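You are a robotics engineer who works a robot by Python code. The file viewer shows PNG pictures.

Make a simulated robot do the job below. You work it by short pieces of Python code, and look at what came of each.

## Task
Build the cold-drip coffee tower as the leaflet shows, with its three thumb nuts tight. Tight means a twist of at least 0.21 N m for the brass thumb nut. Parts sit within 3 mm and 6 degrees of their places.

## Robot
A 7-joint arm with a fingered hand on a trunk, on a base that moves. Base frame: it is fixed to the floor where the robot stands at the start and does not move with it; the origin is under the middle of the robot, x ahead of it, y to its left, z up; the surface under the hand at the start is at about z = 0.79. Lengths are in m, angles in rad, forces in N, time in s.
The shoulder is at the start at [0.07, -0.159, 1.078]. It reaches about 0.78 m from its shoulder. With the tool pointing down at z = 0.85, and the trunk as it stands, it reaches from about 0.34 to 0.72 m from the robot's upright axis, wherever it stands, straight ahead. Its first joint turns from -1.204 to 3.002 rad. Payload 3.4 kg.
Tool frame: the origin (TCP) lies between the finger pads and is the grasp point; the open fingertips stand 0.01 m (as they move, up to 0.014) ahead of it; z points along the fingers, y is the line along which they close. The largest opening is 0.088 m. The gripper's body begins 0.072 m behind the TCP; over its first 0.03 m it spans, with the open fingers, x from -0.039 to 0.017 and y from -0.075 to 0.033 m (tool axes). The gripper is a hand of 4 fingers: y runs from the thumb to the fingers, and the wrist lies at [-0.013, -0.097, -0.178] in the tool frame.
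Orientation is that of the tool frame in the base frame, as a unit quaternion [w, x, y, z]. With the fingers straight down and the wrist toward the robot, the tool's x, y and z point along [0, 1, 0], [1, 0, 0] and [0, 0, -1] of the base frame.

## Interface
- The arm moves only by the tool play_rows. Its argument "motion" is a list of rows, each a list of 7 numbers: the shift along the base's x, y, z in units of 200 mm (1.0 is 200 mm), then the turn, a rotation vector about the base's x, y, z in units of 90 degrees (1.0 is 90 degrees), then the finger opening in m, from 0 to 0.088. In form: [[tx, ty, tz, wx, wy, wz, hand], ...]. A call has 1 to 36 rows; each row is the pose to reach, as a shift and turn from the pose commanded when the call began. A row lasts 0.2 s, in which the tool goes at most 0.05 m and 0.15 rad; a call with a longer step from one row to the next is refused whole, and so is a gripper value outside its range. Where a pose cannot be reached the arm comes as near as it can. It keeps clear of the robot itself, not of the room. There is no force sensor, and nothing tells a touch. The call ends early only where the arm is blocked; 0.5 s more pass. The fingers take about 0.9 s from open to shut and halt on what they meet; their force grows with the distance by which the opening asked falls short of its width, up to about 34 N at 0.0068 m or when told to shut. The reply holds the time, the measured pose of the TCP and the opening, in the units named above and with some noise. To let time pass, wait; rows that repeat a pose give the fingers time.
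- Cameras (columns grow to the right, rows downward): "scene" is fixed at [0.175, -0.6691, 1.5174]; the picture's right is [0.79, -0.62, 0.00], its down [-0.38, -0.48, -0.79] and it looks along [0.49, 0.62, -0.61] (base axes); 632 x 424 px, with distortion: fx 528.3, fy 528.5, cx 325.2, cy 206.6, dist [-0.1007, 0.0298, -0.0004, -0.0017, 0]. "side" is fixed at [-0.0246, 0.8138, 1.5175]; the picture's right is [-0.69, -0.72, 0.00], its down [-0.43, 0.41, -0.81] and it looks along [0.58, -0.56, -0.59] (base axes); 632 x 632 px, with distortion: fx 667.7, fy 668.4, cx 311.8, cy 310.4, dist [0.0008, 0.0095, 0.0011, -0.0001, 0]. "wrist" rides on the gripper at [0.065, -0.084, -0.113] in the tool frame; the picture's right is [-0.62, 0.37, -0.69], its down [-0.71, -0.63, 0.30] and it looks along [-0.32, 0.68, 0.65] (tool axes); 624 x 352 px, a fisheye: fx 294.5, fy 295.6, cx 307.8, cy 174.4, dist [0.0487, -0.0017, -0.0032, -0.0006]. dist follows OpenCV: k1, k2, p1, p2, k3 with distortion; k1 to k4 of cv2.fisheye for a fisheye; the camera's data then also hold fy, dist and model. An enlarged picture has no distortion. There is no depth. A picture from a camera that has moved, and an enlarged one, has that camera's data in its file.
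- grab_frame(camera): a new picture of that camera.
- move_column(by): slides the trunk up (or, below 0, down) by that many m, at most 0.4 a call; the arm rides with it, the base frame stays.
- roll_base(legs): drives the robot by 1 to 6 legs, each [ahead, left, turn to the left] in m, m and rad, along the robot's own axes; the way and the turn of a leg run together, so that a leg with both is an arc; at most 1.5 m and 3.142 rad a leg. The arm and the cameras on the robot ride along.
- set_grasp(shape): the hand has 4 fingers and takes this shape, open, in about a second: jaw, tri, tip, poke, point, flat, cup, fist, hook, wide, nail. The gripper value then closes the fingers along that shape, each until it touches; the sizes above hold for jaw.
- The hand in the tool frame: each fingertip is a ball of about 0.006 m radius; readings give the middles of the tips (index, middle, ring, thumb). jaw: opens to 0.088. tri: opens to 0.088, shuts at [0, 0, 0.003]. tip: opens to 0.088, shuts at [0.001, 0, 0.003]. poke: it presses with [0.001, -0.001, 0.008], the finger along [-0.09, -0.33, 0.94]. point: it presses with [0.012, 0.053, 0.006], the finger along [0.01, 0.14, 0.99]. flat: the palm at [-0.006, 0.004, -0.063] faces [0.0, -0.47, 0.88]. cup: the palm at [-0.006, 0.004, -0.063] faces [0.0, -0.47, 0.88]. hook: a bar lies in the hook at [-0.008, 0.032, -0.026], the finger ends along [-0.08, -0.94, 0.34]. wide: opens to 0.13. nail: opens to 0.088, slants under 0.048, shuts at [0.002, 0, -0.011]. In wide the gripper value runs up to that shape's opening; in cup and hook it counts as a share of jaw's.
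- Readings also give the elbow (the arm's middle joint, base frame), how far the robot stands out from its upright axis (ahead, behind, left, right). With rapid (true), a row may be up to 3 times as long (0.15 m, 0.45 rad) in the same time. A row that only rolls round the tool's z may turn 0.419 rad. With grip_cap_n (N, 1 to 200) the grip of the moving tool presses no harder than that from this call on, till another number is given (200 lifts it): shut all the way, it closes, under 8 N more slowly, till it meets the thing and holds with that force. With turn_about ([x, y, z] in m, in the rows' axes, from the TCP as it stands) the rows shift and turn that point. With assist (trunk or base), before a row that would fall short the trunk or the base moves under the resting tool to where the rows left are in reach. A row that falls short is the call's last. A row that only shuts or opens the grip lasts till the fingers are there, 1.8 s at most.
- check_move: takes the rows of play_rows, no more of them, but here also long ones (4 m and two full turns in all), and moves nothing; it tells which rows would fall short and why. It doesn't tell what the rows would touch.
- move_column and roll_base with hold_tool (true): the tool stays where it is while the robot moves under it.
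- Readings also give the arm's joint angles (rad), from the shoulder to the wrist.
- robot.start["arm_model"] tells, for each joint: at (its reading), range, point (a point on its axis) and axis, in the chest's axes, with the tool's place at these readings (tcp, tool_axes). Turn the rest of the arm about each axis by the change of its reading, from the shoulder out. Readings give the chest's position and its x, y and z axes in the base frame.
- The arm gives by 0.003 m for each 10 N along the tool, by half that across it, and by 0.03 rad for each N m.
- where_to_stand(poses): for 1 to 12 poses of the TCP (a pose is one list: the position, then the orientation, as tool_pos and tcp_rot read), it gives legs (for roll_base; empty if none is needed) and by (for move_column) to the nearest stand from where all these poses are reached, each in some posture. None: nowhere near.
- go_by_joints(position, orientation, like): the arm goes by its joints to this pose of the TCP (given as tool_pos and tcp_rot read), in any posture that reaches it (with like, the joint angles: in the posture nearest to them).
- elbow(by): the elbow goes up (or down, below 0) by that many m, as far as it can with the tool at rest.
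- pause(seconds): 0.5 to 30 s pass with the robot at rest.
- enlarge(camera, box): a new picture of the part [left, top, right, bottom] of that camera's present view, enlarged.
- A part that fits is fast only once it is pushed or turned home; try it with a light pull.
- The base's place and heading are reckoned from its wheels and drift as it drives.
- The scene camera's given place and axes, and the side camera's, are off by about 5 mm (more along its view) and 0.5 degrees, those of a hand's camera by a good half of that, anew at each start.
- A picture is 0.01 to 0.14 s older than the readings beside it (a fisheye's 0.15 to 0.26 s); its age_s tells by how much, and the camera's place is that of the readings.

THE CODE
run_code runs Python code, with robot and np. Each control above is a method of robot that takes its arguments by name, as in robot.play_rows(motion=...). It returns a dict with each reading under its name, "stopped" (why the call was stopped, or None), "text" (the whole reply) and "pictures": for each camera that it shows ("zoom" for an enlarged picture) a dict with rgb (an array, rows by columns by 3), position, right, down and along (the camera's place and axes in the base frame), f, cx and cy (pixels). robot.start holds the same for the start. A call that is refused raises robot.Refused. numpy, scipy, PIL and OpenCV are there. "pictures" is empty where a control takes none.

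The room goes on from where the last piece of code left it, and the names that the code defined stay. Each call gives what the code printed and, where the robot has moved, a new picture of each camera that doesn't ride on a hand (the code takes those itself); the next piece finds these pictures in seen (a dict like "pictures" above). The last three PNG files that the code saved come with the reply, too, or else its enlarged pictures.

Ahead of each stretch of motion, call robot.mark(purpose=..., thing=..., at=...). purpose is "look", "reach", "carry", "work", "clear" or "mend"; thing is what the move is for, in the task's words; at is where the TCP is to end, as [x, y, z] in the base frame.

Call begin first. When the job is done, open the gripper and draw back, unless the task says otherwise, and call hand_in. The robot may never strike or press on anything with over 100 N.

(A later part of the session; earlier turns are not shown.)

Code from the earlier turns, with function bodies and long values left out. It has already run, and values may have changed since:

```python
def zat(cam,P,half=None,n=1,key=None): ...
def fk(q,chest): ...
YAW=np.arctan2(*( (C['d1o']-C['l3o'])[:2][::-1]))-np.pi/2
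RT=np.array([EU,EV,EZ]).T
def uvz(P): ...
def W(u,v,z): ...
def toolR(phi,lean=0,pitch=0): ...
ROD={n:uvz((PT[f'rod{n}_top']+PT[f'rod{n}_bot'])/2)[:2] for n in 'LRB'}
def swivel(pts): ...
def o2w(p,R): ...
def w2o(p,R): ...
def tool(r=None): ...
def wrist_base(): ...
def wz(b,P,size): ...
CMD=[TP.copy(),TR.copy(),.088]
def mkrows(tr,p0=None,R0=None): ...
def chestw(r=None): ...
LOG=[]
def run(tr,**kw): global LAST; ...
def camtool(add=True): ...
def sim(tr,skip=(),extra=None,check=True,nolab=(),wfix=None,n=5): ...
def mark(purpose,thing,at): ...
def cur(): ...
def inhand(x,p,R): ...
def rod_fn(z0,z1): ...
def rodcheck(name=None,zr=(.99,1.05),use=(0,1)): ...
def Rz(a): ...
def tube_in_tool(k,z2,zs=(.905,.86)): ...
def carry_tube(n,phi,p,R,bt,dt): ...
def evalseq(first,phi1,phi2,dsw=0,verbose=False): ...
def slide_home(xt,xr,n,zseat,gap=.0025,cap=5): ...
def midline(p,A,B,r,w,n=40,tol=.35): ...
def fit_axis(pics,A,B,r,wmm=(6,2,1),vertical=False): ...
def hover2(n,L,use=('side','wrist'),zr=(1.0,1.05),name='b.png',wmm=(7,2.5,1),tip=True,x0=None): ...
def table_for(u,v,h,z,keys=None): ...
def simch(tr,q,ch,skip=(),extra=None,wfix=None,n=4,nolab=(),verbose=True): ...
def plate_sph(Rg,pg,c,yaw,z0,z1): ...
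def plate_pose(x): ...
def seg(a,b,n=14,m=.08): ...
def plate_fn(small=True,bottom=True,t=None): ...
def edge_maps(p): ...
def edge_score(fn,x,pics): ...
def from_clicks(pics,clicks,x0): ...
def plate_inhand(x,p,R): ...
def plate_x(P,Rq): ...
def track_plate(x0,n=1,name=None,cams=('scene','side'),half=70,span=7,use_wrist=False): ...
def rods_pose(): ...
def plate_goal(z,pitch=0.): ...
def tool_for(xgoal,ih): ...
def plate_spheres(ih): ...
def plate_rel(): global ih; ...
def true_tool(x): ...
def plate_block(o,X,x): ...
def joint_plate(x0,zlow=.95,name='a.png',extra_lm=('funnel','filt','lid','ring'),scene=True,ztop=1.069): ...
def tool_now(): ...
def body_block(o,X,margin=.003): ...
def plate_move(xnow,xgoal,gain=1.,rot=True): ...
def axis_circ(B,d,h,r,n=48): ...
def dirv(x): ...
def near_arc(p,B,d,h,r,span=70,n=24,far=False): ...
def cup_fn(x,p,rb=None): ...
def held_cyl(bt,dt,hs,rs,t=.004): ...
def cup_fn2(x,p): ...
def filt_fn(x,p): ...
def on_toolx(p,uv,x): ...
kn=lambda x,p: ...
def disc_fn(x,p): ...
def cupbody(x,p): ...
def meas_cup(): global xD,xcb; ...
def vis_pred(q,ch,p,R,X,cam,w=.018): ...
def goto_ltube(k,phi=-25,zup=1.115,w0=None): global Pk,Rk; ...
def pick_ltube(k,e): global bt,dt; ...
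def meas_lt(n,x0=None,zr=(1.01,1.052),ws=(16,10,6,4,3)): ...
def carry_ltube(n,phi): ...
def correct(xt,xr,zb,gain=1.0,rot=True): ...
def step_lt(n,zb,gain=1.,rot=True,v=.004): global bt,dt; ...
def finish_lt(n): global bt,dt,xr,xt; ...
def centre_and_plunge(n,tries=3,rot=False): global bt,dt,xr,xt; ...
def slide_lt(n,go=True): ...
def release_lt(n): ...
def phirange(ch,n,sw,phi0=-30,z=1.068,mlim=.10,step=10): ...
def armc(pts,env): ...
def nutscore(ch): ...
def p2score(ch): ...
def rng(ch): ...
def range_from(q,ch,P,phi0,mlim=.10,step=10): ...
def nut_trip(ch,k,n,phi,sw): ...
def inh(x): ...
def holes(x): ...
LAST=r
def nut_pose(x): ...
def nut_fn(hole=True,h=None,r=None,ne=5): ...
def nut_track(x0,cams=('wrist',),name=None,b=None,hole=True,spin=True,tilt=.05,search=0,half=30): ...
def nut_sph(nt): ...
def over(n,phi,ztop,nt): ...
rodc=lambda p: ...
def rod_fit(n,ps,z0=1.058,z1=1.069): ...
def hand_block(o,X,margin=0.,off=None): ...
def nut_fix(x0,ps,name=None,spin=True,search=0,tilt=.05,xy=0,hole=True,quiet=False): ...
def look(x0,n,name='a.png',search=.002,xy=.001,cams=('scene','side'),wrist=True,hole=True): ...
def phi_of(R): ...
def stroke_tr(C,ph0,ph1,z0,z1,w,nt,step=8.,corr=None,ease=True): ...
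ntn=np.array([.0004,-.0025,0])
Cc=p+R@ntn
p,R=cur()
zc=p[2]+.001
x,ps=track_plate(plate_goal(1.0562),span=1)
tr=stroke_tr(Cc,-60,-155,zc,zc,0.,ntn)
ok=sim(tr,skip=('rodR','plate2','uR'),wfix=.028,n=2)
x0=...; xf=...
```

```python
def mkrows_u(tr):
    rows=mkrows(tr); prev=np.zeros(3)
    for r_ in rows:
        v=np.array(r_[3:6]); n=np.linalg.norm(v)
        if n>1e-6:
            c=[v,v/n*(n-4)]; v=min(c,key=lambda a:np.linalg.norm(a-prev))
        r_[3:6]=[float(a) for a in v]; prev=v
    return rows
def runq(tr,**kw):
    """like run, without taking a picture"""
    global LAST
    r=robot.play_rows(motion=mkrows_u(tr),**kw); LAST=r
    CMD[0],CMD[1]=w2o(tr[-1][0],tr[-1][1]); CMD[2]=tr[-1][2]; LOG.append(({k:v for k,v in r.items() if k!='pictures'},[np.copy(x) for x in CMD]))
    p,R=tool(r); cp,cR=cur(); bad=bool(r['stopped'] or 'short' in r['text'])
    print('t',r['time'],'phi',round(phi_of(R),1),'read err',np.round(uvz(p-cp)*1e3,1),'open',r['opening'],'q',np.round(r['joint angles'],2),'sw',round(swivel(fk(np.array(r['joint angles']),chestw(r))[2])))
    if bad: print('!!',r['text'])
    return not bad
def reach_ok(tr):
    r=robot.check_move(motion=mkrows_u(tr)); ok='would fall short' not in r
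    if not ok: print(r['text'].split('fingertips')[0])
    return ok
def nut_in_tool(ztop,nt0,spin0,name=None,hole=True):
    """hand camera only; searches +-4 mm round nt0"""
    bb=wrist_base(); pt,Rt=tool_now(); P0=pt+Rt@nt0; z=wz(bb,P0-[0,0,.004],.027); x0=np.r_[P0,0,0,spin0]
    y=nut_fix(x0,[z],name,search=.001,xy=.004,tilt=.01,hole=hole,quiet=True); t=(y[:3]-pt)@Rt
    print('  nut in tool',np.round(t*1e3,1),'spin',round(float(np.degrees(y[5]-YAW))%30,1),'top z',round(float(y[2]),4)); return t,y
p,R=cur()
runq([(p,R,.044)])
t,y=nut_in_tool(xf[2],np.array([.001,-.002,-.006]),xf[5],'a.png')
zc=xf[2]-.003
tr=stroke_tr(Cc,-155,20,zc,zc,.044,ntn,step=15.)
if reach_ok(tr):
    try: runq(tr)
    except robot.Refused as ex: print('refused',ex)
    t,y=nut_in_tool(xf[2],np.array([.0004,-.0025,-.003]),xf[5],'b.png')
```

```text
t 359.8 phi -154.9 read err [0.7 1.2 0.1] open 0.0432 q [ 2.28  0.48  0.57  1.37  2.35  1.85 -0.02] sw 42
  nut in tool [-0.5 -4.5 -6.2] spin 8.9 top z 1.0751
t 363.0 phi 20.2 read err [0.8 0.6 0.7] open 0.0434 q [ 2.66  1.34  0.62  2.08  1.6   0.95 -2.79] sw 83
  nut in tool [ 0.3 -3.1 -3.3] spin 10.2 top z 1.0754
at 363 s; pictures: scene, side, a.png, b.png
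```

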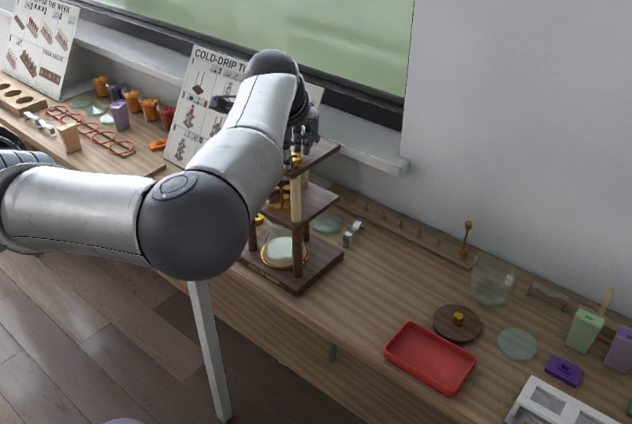

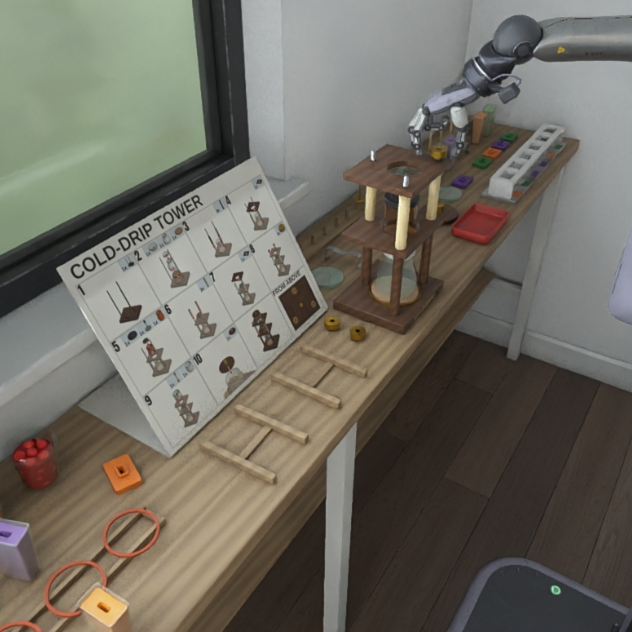

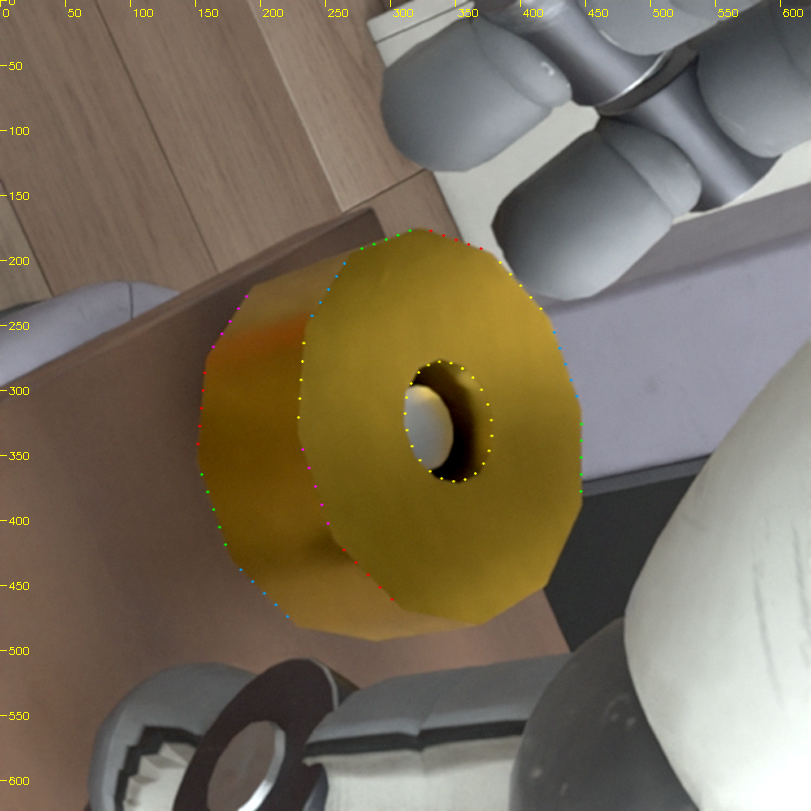

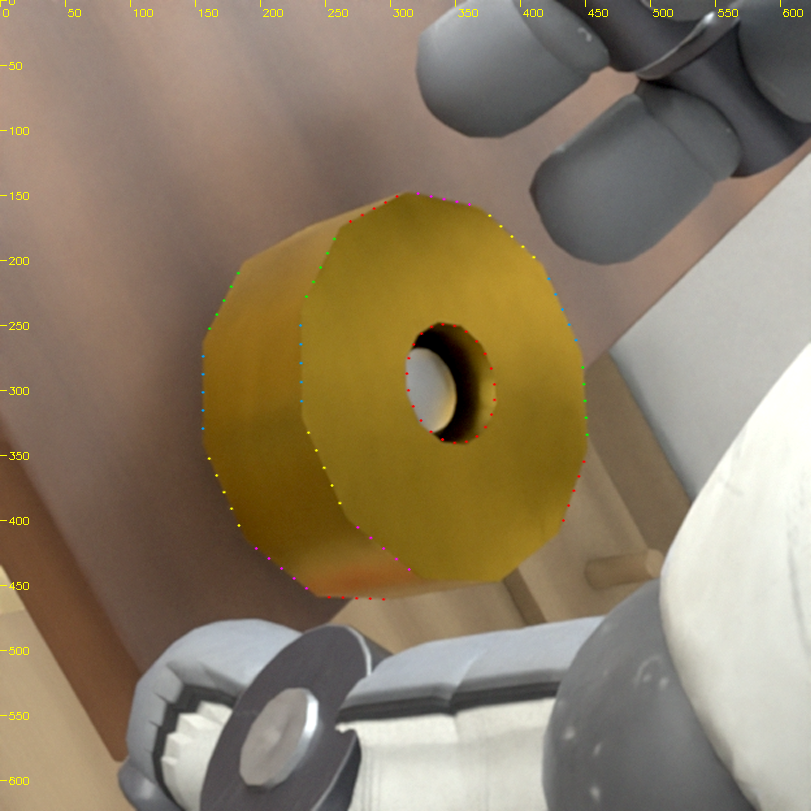

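```python
CORR={'R':([-160,-60,20],[1.4,-.3,-.5],[1.7,1.0,-.3])}
def corrf(n):
    a,u,v=CORR[n]; return lambda ph:W(np.interp(ph,a,u)*1e-3,np.interp(ph,a,v)*1e-3,0)
PITCH=.00125
def half_turn(n,C,ph0,ph1,ztop,cap=6,back=True,step=12.,dz=-.003):
    p,R=cur(); drop=PITCH*(ph0-ph1)/360
    if not runq([(p,R,0.)],grip_cap_n=cap): return False
    tr=stroke_tr(C,ph0,ph1,ztop+dz,ztop+dz-drop,0.,ntn,step=step,corr=corrf(n))
    if not reach_ok(tr) or not runq(tr): return False
    p,R=cur()
    if not back: return True
    if not runq([(p,R,.042)]): return False
    tr=stroke_tr(C,ph1,ph0,ztop+dz-drop,ztop+dz-drop,.042,ntn,step=18.,corr=corrf(n))
    return reach_ok(tr) and runq(tr)
zt=xf[2]
for i in range(3):
    if not half_turn('R',Cc,20,-160,zt): break
    zt-=PITCH/2
    if i==0:
        t,y=nut_in_tool(zt,np.array([.0004,-.0025,-.003]),xf[5])
        if abs(y[2]-zt)>.0015 or np.linalg.norm(t[:2]-ntn[:2])>.003: break
x0=xf.copy(); x0[2]=zt
xf,_=look(x0,'R',search=.0015,wrist=False); t,y=nut_in_tool(xf[2],np.array([.0004,-.0025,-.003]),xf[5]); print(zt)
```

```text
t 364.6 phi 20.0 read err [1.1 0.8 0.7] open 0.0187 q [ 2.66  1.34  0.62  2.08  1.6   0.95 -2.78] sw 83
t 368.5 phi -160.2 read err [-0.5  0.8 -0.1] open 0.0196 q [2.27 0.46 0.55 1.32 2.41 1.87 0.03] sw 40
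t 369.9 phi -159.9 read err [ 1.5  1.6 -0.2] open 0.0412 q [2.27 0.46 0.55 1.32 2.4  1.87 0.02] sw 41
t 372.7 phi 20.0 read err [0.1 0.3 0. ] open 0.0412 q [ 2.66  1.33  0.6   2.09  1.58  0.94 -2.77] sw 82
  nut in tool [-0.3 -2.7 -3.7] spin 13.4 top z 1.0761
t 374.2 phi 20.0 read err [0.3 0.4 0. ] open 0.0193 q [ 2.66  1.33  0.6   2.09  1.58  0.94 -2.77] sw 82
t 377.9 phi -160.1 read err [ 1.2  0.2 -0.2] open 0.0197 q [2.28 0.44 0.52 1.33 2.43 1.85 0.02] sw 39
t 379.4 phi -160.0 read err [1.5 1.2 0.5] open 0.0416 q [2.29 0.45 0.52 1.33 2.42 1.85 0.02] sw 39
t 382.3 phi 19.9 read err [0.4 0.9 0.7] open 0.0417 q [ 2.64  1.34  0.64  2.09  1.58  0.96 -2.77] sw 83
t 384.2 phi 19.9 read err [0.9 2.  0.5] open 0.0204 q [ 2.64  1.34  0.64  2.09  1.58  0.96 -2.77] sw 83
t 387.9 phi -160.0 read err [-0.3  0.4  1. ] open 0.0212 q [2.27 0.47 0.56 1.33 2.4  1.87 0.04] sw 41
t 389.2 phi -159.9 read err [0.2 0.3 0.3] open 0.0416 q [2.27 0.47 0.56 1.33 2.4  1.87 0.03] sw 41
t 392.1 phi 20.1 read err [-0.2  1.7  1.5] open 0.0419 q [ 2.65  1.34  0.62  2.09  1.58  0.95 -2.78] sw 83
fixed: nut top [ 0.5572 -0.1976  1.0735] tilt [-0.1 -0.1] spin 16.8 score 11.65
bottom - rod [ -0.14  -0.25 -14.02] gap to plate 2.78
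  nut in tool [-0.1 -2.6 -2.3] spin 17.7 top z 1.0741
1.0734934479170868
at 392 s; pictures: scene, side, a.png
```

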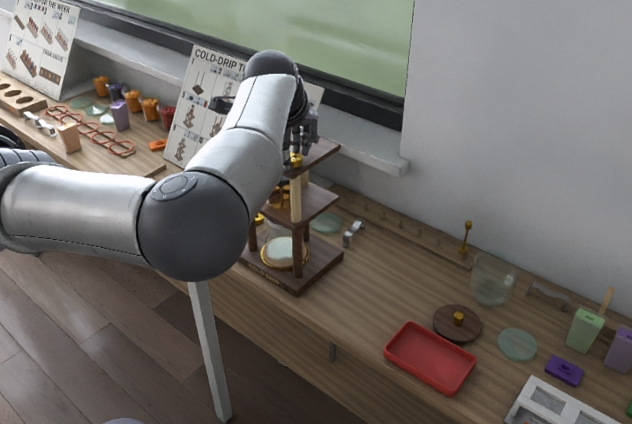

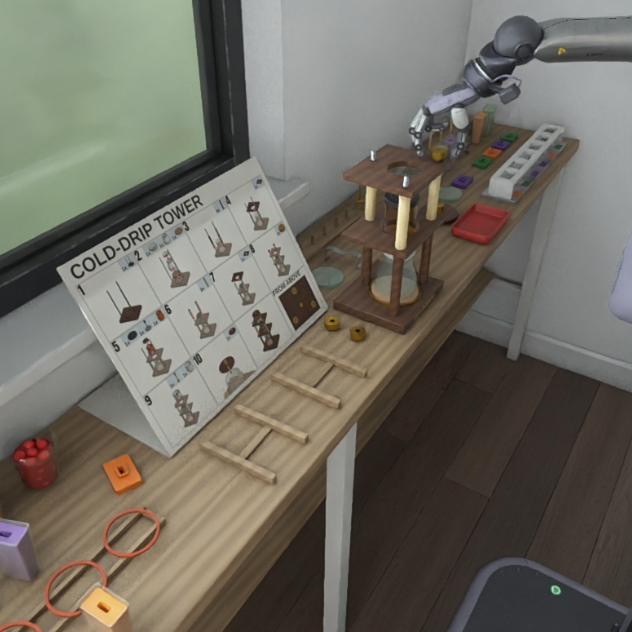

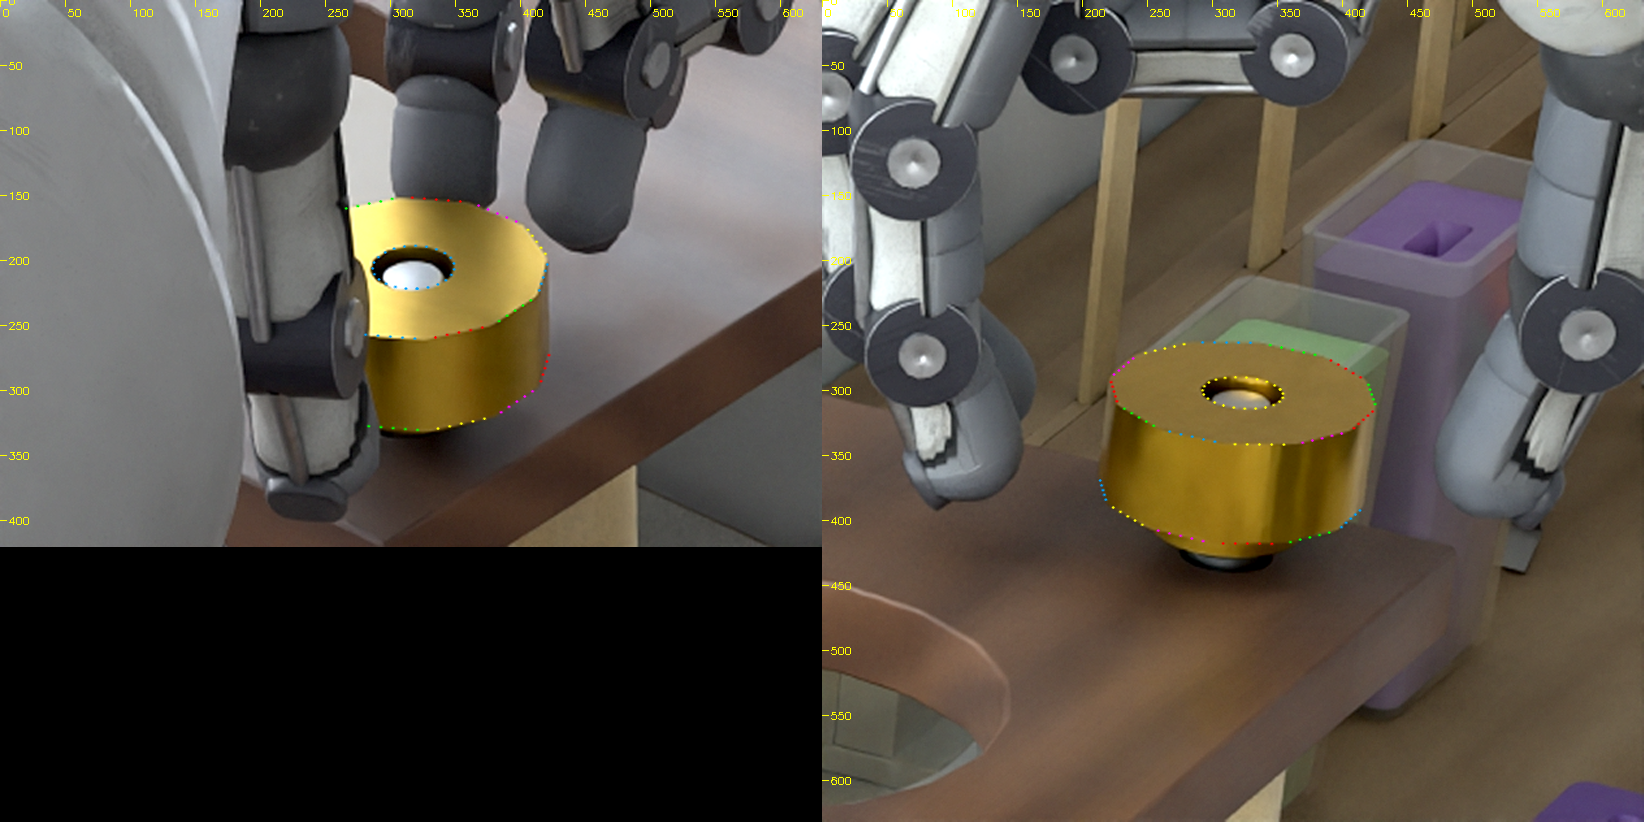

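```python
zt=xf[2]
for i in range(4):
    if not half_turn('R',Cc,20,-160,zt): break
    zt-=PITCH/2
x0=xf.copy(); x0[2]=zt
xf,_=look(x0,'R',search=.0015,wrist=False,hole=False); t,y=nut_in_tool(xf[2],np.array([.0004,-.0025,-.003]),xf[5],hole=False); print(zt)
```

```text
t 393.6 phi 20.1 read err [-0.3  1.6  1.2] open 0.0188 q [ 2.65  1.34  0.62  2.09  1.58  0.95 -2.78] sw 83
t 397.3 phi -160.1 read err [2.  1.1 0.2] open 0.0188 q [2.28 0.46 0.54 1.33 2.42 1.86 0.03] sw 40
t 398.8 phi -160.0 read err [-0.3  2.1 -0.1] open 0.0412 q [2.28 0.46 0.54 1.33 2.41 1.86 0.02] sw 40
t 401.6 phi 19.8 read err [-0.1  1.4  1.1] open 0.0413 q [ 2.68  1.33  0.58  2.1   1.58  0.93 -2.77] sw 82
t 403.4 phi 19.8 read err [-0.4  1.7  1.1] open 0.0184 q [ 2.68  1.33  0.58  2.1   1.58  0.93 -2.76] sw 82
t 407.1 phi -160.0 read err [ 0.6 -0.5  0.5] open 0.0192 q [2.26 0.48 0.58 1.33 2.39 1.87 0.04] sw 42
t 408.5 phi -159.9 read err [-0.5  2.  -0.2] open 0.0408 q [2.26 0.48 0.58 1.34 2.38 1.87 0.04] sw 42
t 411.3 phi 20.1 read err [0.6 0.7 1.6] open 0.0408 q [ 2.65  1.34  0.61  2.09  1.58  0.95 -2.78] sw 83
t 412.8 phi 20.0 read err [0.1 1.5 1. ] open 0.0225 q [ 2.65  1.34  0.61  2.09  1.58  0.95 -2.78] sw 83
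t 417.3 phi -159.9 read err [1.5 1.8 0.3] open 0.0213 q [2.27 0.47 0.56 1.33 2.4  1.86 0.04] sw 41
t 418.6 phi -160.0 read err [-1.3  1.2  0. ] open 0.0414 q [2.27 0.47 0.56 1.34 2.4  1.86 0.04] sw 41
t 421.4 phi 20.1 read err [1.  2.8 1.6] open 0.0418 q [ 2.66  1.33  0.6   2.09  1.59  0.94 -2.78] sw 82
t 423.8 phi 20.0 read err [-1.   0.8  0.5] open 0.0218 q [ 2.66  1.33  0.6   2.09  1.58  0.94 -2.78] sw 82
t 427.5 phi -159.9 read err [1.1 2.9 1.7] open 0.0211 q [2.28 0.45 0.53 1.33 2.41 1.85 0.03] sw 39
t 429.7 phi -159.9 read err [-0.   0.7  0.6] open 0.0421 q [2.28 0.45 0.53 1.34 2.42 1.85 0.03] sw 39
t 432.8 phi 20.0 read err [-0.4  1.7  1. ] open 0.0421 q [ 2.65  1.34  0.62  2.1   1.58  0.96 -2.77] sw 83
fixed: nut top [ 0.5572 -0.1976  1.071 ] tilt [ 0.  -0.1] spin 6.9 score 9.04
bottom - rod [ -0.13  -0.28 -16.46] gap to plate 0.34
  nut in tool [-0.8 -1.5 -1.6] spin 6.7 top z 1.07
1.0709772216969802
at 433 s; pictures: scene, side, a.png
```

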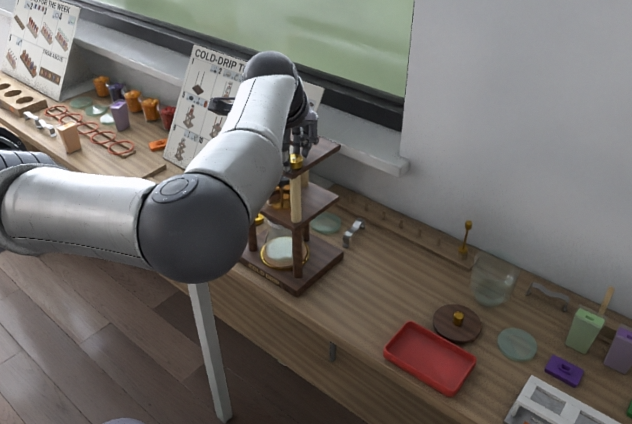

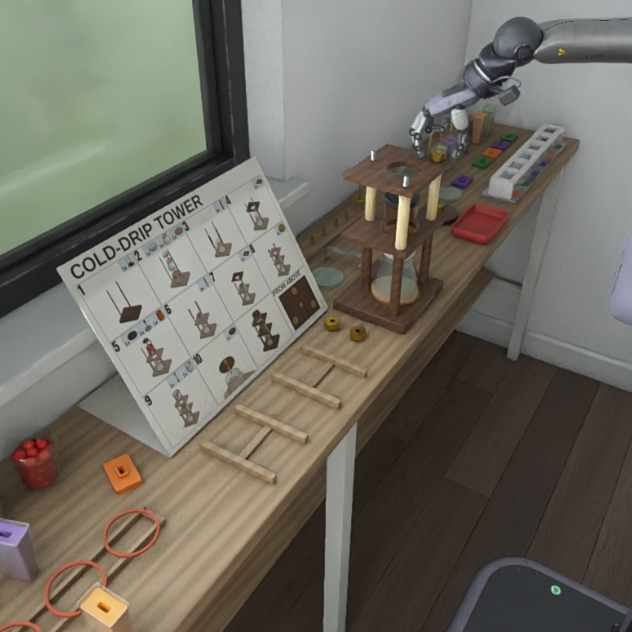

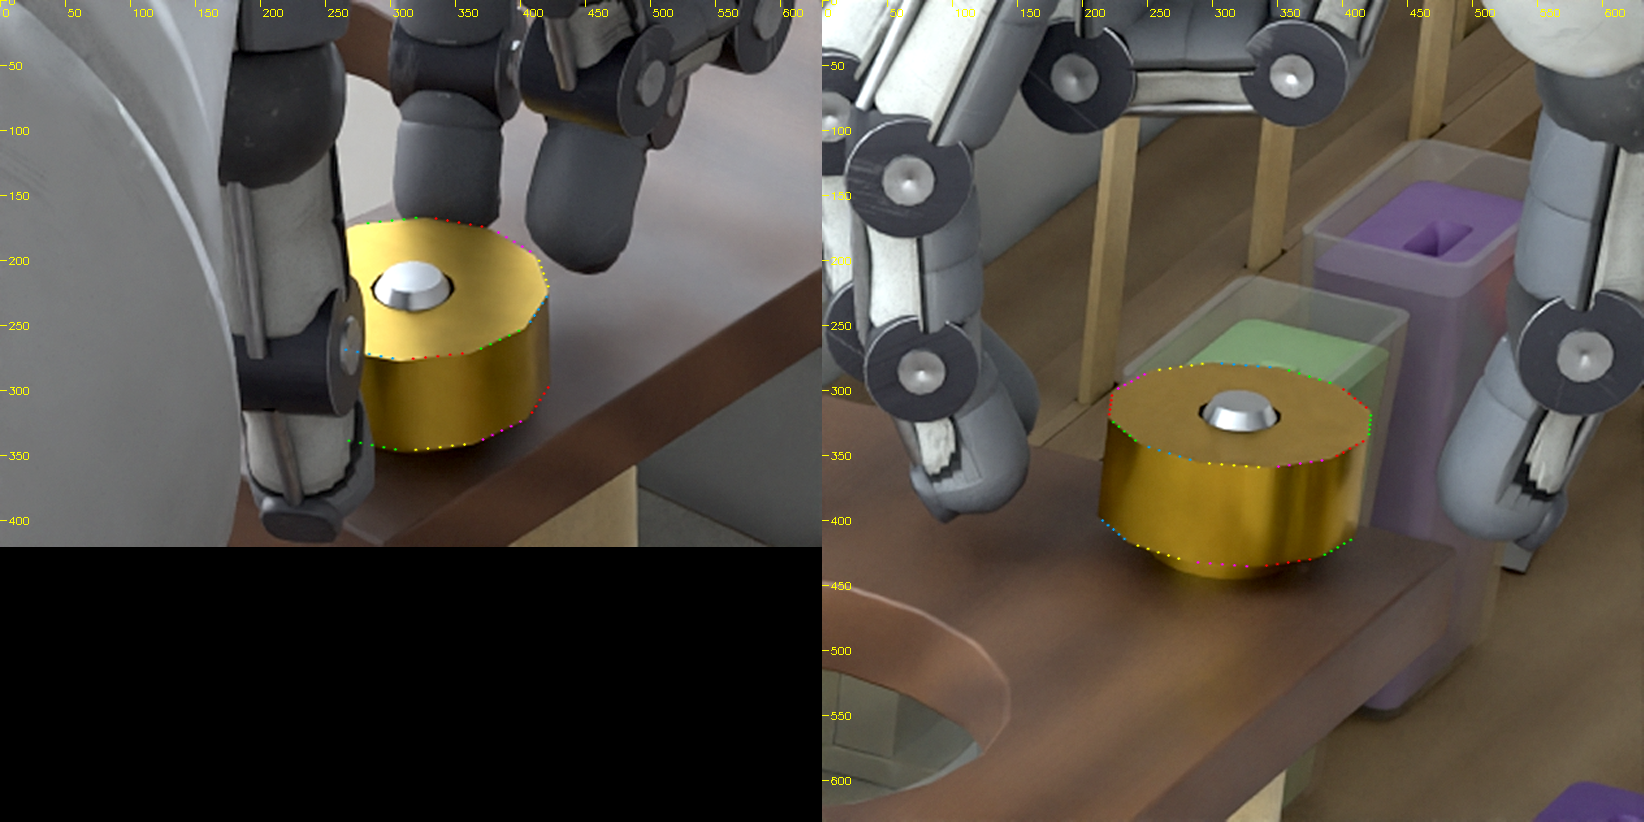

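```python
def yaw_err(n=1):
    p,R=o2w(*camtool(False)); cp,cR=cur(); p2,R2=tool(LAST)
    return round(phi_of(R)-phi_of(cR),2),round(phi_of(R2)-phi_of(cR),2)
def twist_state(n,x0,cams=('scene','side'),name='a.png',plate=True):
    ps=[zat(c,W(*ROD[n],1.068),half=26,n=1) for c in cams]
    y=nut_fix(x0,ps,name,search=.0005,xy=.001,hole=False,tilt=.005)
    print('  hand yaw - cmd',yaw_err(),'tips',np.round(np.array(LAST['fingertips'])[[0,1,3]]*1e3,1).tolist())
    if plate: x,_=track_plate(plate_goal(1.0562),span=2)
    return y
p,R=cur(); zc=xf[2]-.0035
runq([(np.r_[p[:2],zc],R,.042)]) if False else None
runq([(p,R,0.)],grip_cap_n=20)
xf=twist_state('R',xf,plate=False)
tr=stroke_tr(Cc,20,-4,zc,zc,0.,ntn,step=5.,corr=corrf('R')); runq(tr)
xf=twist_state('R',xf)
```

```text
t 434.5 phi 20.0 read err [-0.6  1.3  1. ] open 0.0216 q [ 2.65  1.34  0.62  2.1   1.58  0.96 -2.77] sw 83
fixed: nut top [ 0.5572 -0.1977  1.071 ] tilt [ 0. -0.] spin 6.0 score 8.85
  hand yaw - cmd (-0.08, 0.04) tips [[7.4, 16.2, 2.6], [-8.1, 14.4, 2.5], [0.1, -17.8, 2.0]]
t 436.2 phi -4.0 read err [-0.8  2.2  1.4] open 0.0187 q [ 2.66  1.25  0.6   2.18  1.33  1.08 -2.15] sw 77
fixed: nut top [ 0.5571 -0.1976  1.071 ] tilt [ 0.  -0.1] spin 15.7 score 9.05
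  hand yaw - cmd (0.18, 0.03) tips [[6.7, 14.9, 3.2], [-7.5, 14.7, 3.1], [0.1, -15.3, 2.3]]
plate [ 0.5865 -0.1366  1.0563] yaw,roll,pitch [-0.02  0.2   0.07] score 18.0
at 436 s; pictures: scene, side, a.png
```

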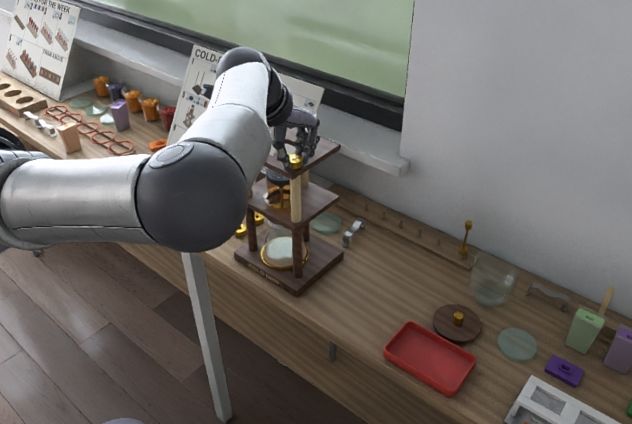

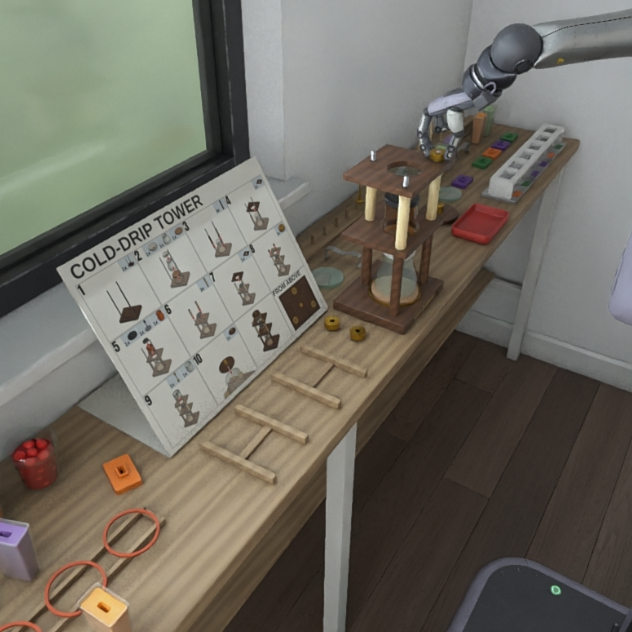

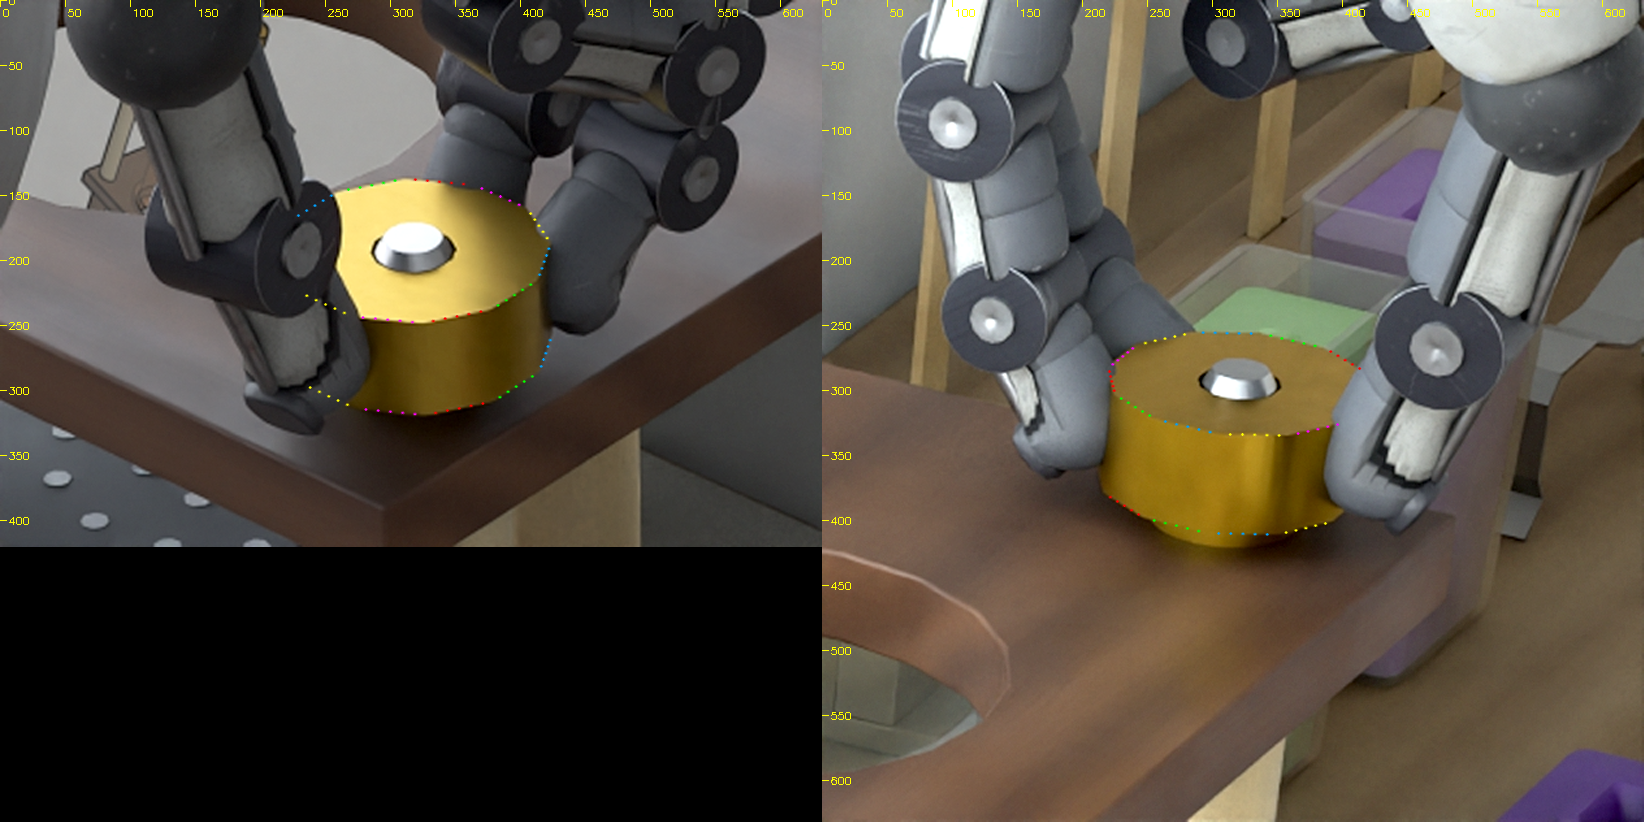

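```python
TW=[(20,6.0),(-4,15.7)]
tr=stroke_tr(Cc,-4,-28,zc,zc,0.,ntn,step=5.,corr=corrf('R')); runq(tr)
xf=twist_state('R',xf)
```

```text
t 437.7 phi -27.7 read err [-1.3  2.2  0.3] open 0.0187 q [ 2.62  1.07  0.62  2.19  1.28  1.26 -1.63] sw 68
fixed: nut top [ 0.5571 -0.1976  1.0709] tilt [-0.1 -0.1] spin 20.4 score 9.16
  hand yaw - cmd (0.35, 0.32) tips [[6.7, 14.9, 3.2], [-7.8, 14.5, 2.3], [0.4, -16.6, 2.2]]
plate [ 0.5866 -0.1368  1.0562] yaw,roll,pitch [0.   0.13 0.05] score 20.5
at 438 s; pictures: scene, side, a.png
```

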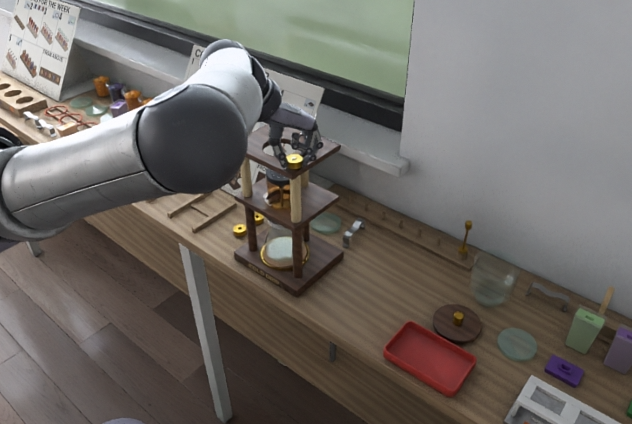

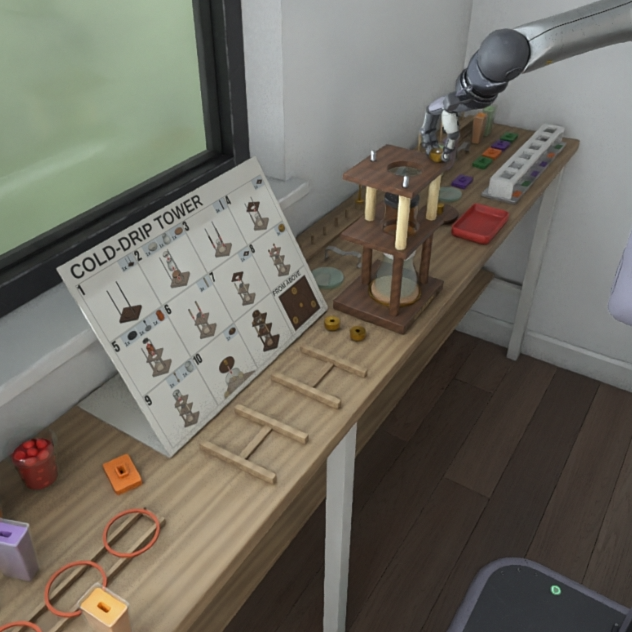

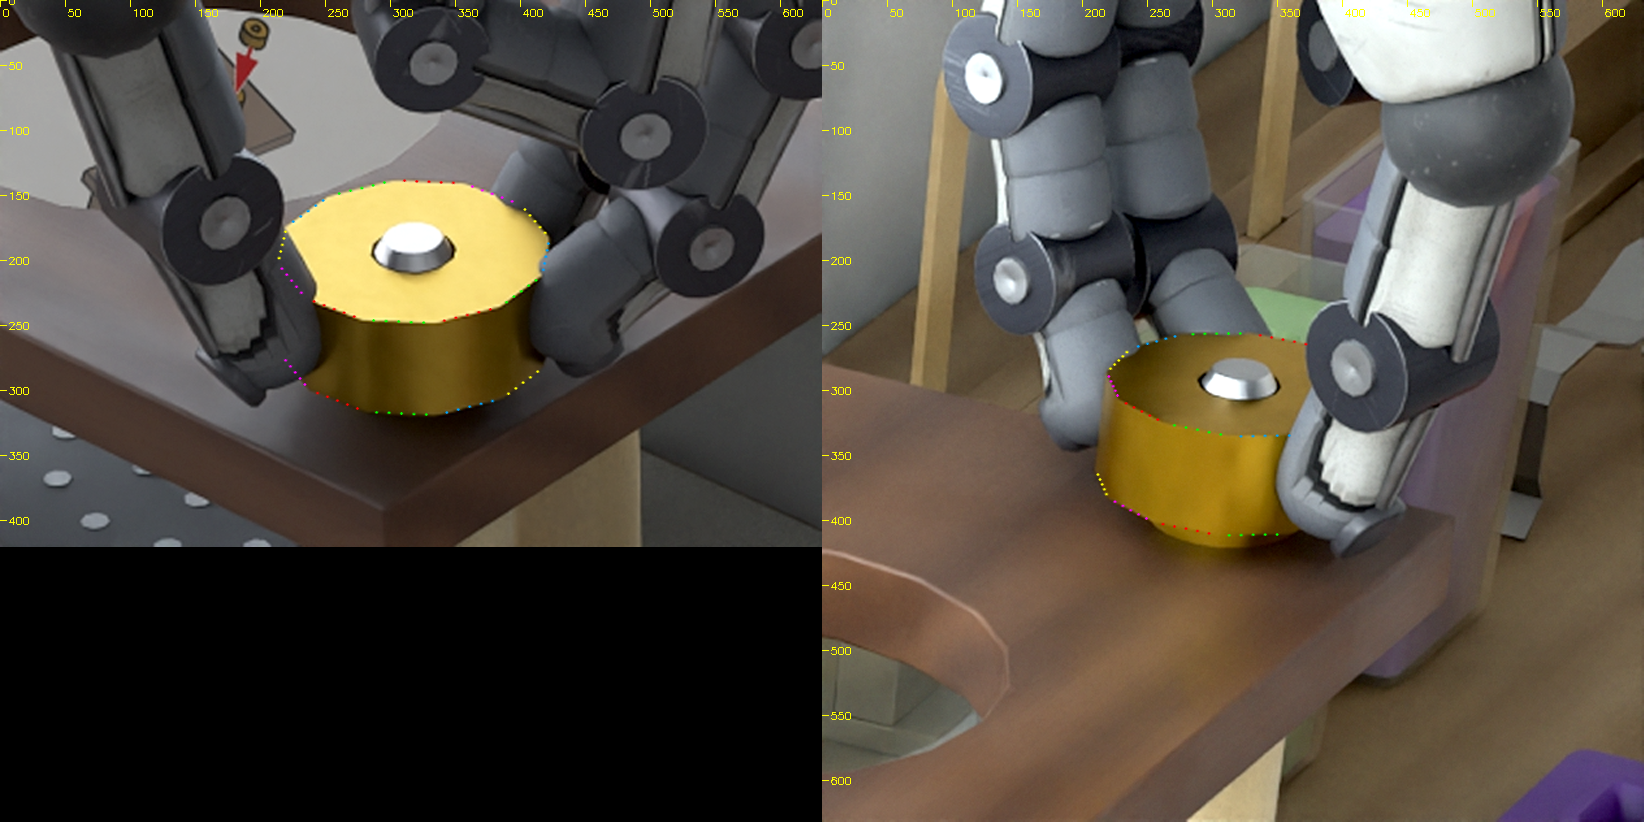

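```python
tr=stroke_tr(Cc,-28,-52,zc,zc,0.,ntn,step=5.,corr=corrf('R')); runq(tr)
x0=xf.copy(); x0[5]-=np.radians(12)
xf=twist_state('R',x0)
```

```text
t 439.3 phi -51.5 read err [-0.7  2.4  1.3] open 0.0184 q [ 2.52  0.89  0.68  2.11  1.39  1.45 -1.21] sw 61
fixed: nut top [ 0.5572 -0.1976  1.0708] tilt [-0.6 -0.2] spin 29.6 score 8.41
  hand yaw - cmd (0.44, 0.45) tips [[6.7, 14.9, 3.2], [-7.8, 14.5, 2.3], [-1.3, -15.9, 1.5]]
plate [ 0.5867 -0.1368  1.0562] yaw,roll,pitch [0.02 0.14 0.02] score 21.0
at 439 s; pictures: scene, side, a.png
```

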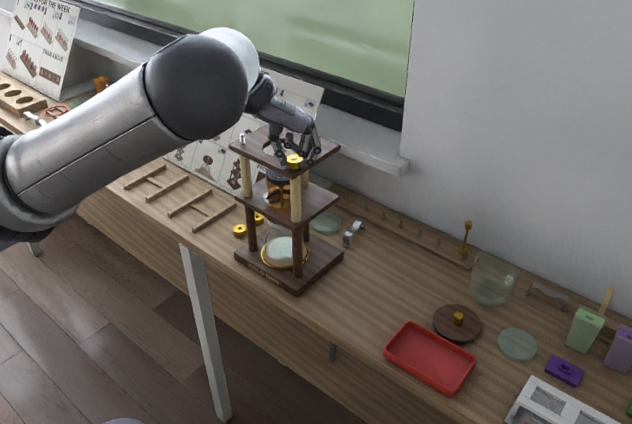

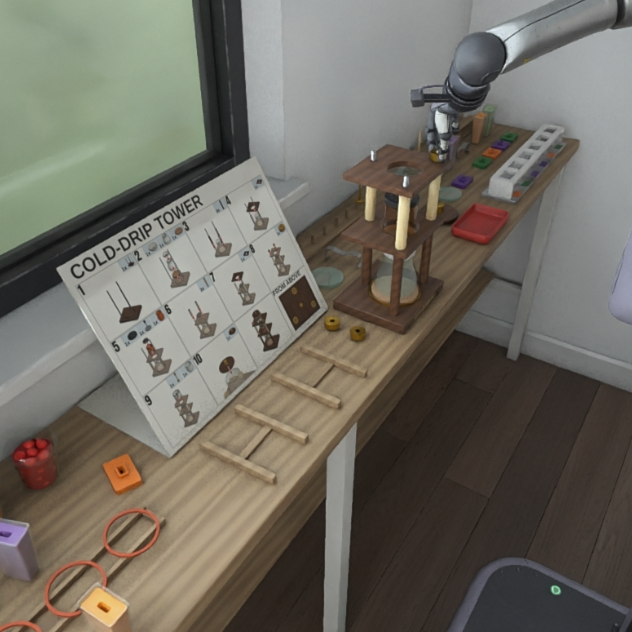

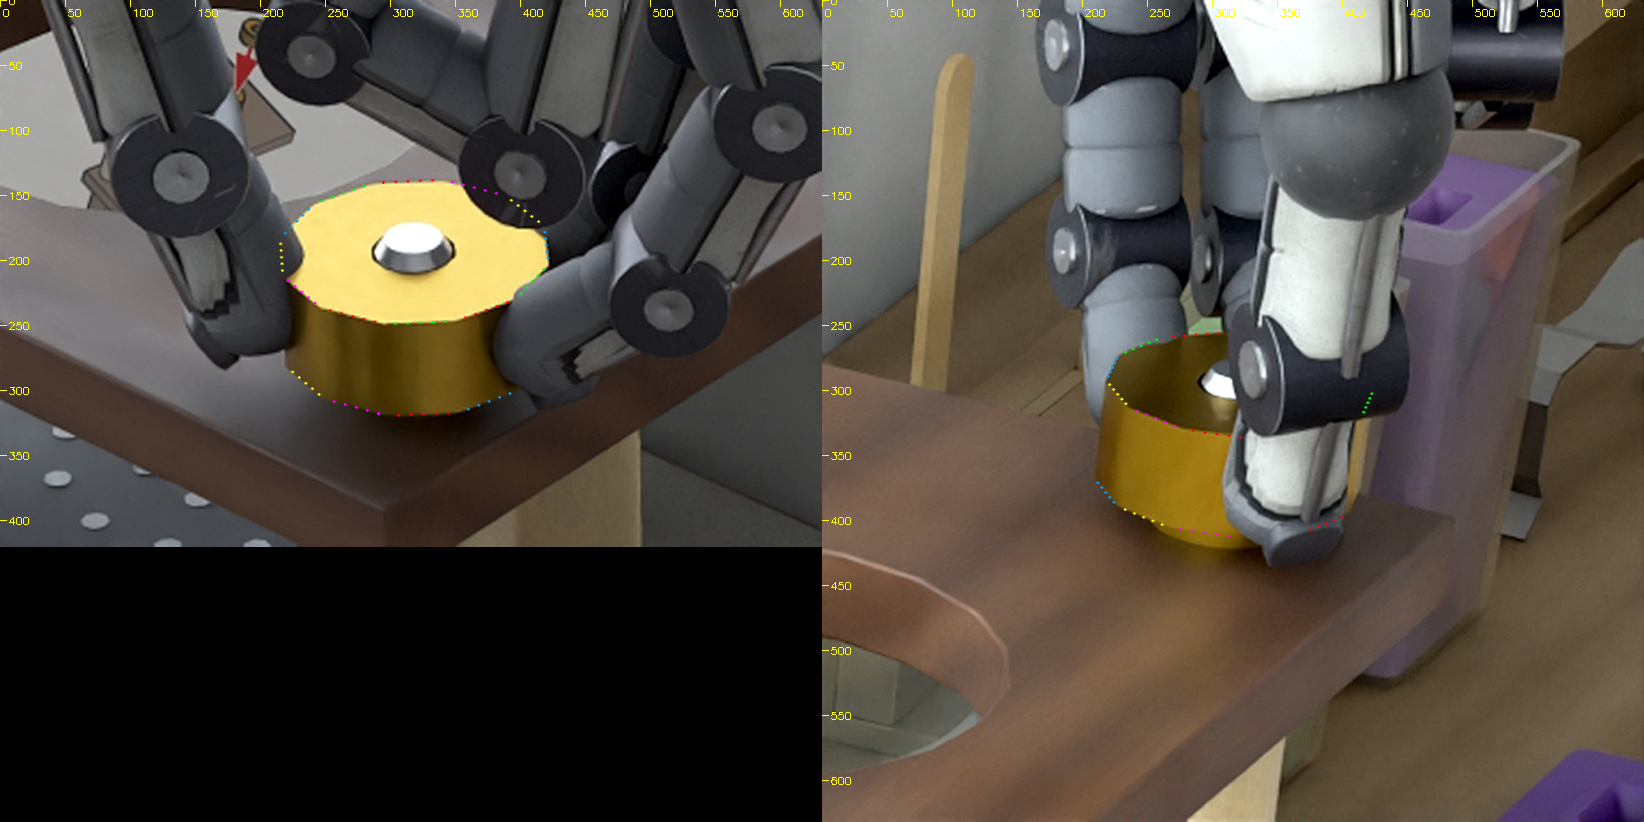

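```python
tr=stroke_tr(Cc,-52,-76,zc,zc,0.,ntn,step=5.,corr=corrf('R')); runq(tr)
x0=xf.copy(); x0[5]-=np.radians(12)
xf=twist_state('R',x0)
```

```text
t 441.1 phi -75.7 read err [0.2 2.8 1.1] open 0.0184 q [ 2.44  0.74  0.71  1.96  1.58  1.61 -0.88] sw 55
fixed: nut top [ 0.5572 -0.1976  1.0707] tilt [-0.  -0.4] spin 9.9 score 8.72
  hand yaw - cmd (0.39, 0.34) tips [[5.5, 15.3, 2.9], [-7.8, 14.5, 2.3], [-2.2, -15.9, 1.8]]
plate [ 0.5868 -0.1369  1.0561] yaw,roll,pitch [-0.09  0.15  0.02] score 21.3
at 441 s; pictures: scene, side, a.png
```

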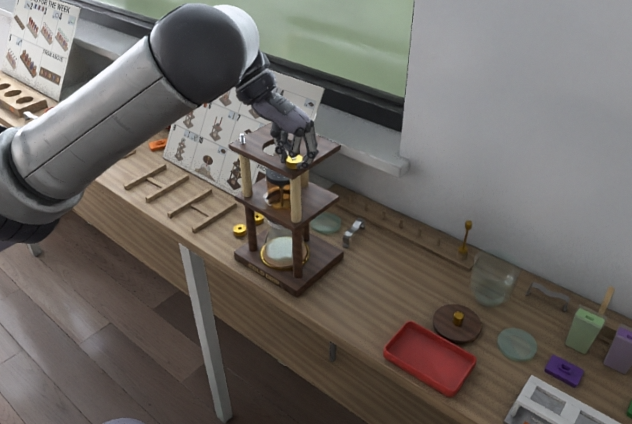

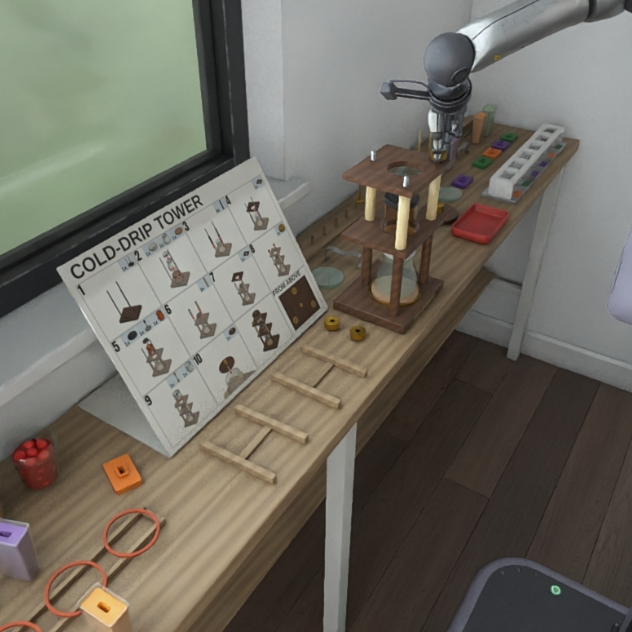

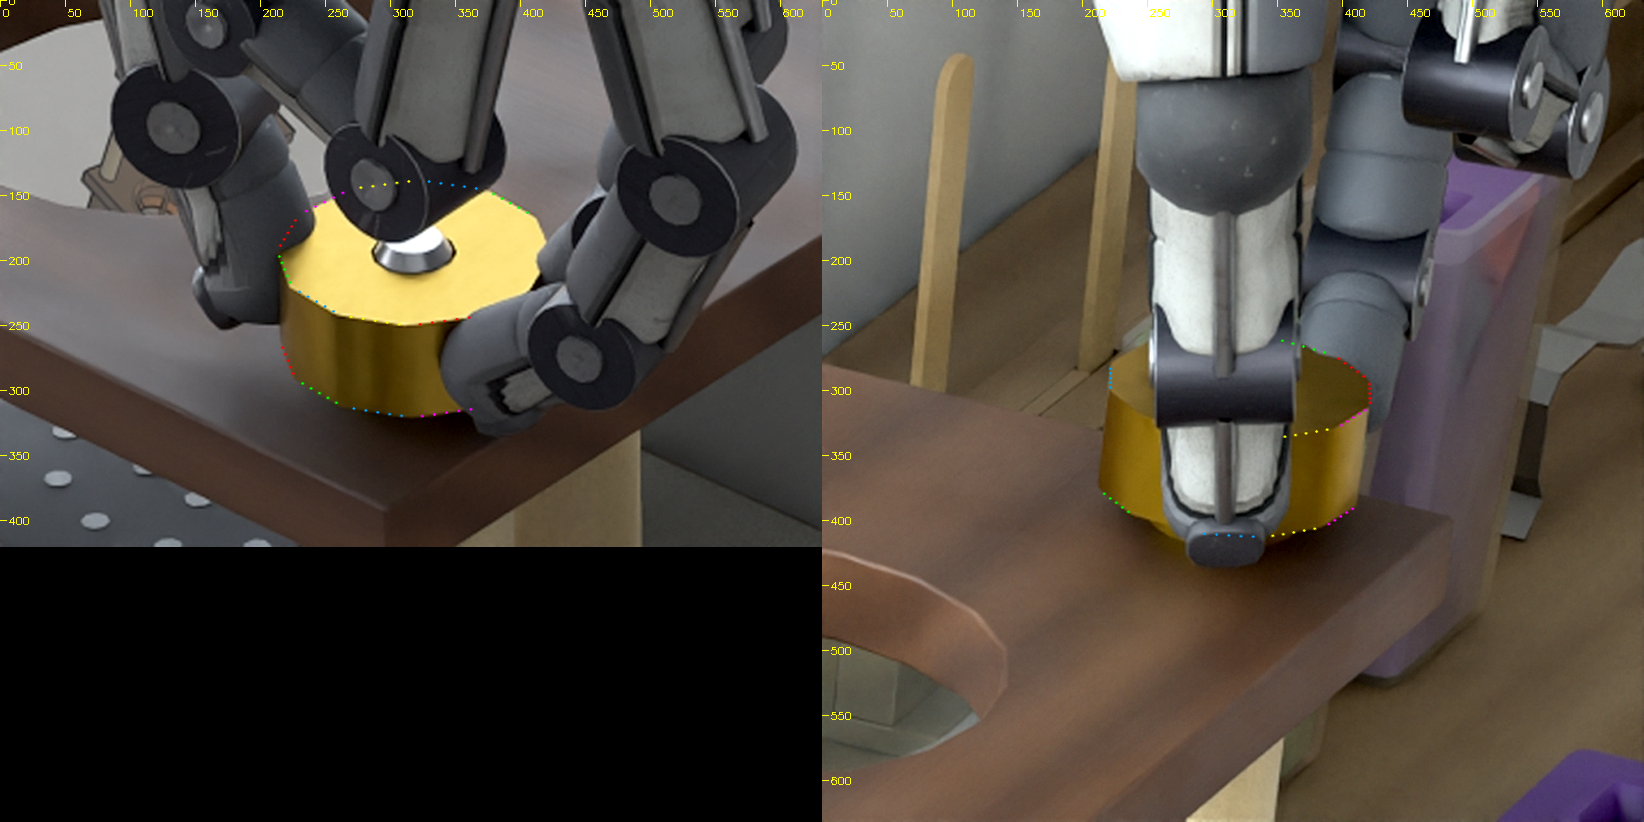

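```python
tr=stroke_tr(Cc,-76,-100,zc,zc,0.,ntn,step=5.,corr=corrf('R')); runq(tr)
x0=xf.copy(); x0[5]-=np.radians(12)
xf=twist_state('R',x0)
```

```text
t 442.8 phi -99.5 read err [0.8 2.4 1.1] open 0.0183 q [ 2.37  0.63  0.72  1.78  1.78  1.73 -0.59] sw 52
fixed: nut top [ 0.557  -0.1977  1.0707] tilt [ 0.  -0.3] spin 14.8 score 7.96
  hand yaw - cmd (0.38, 0.48) tips [[5.5, 15.3, 2.9], [-7.8, 14.5, 2.3], [-0.5, -15.9, 2.4]]
plate [ 0.587  -0.1369  1.0561] yaw,roll,pitch [-0.05  0.16  0.05] score 22.1
at 443 s; pictures: scene, side, a.png
```

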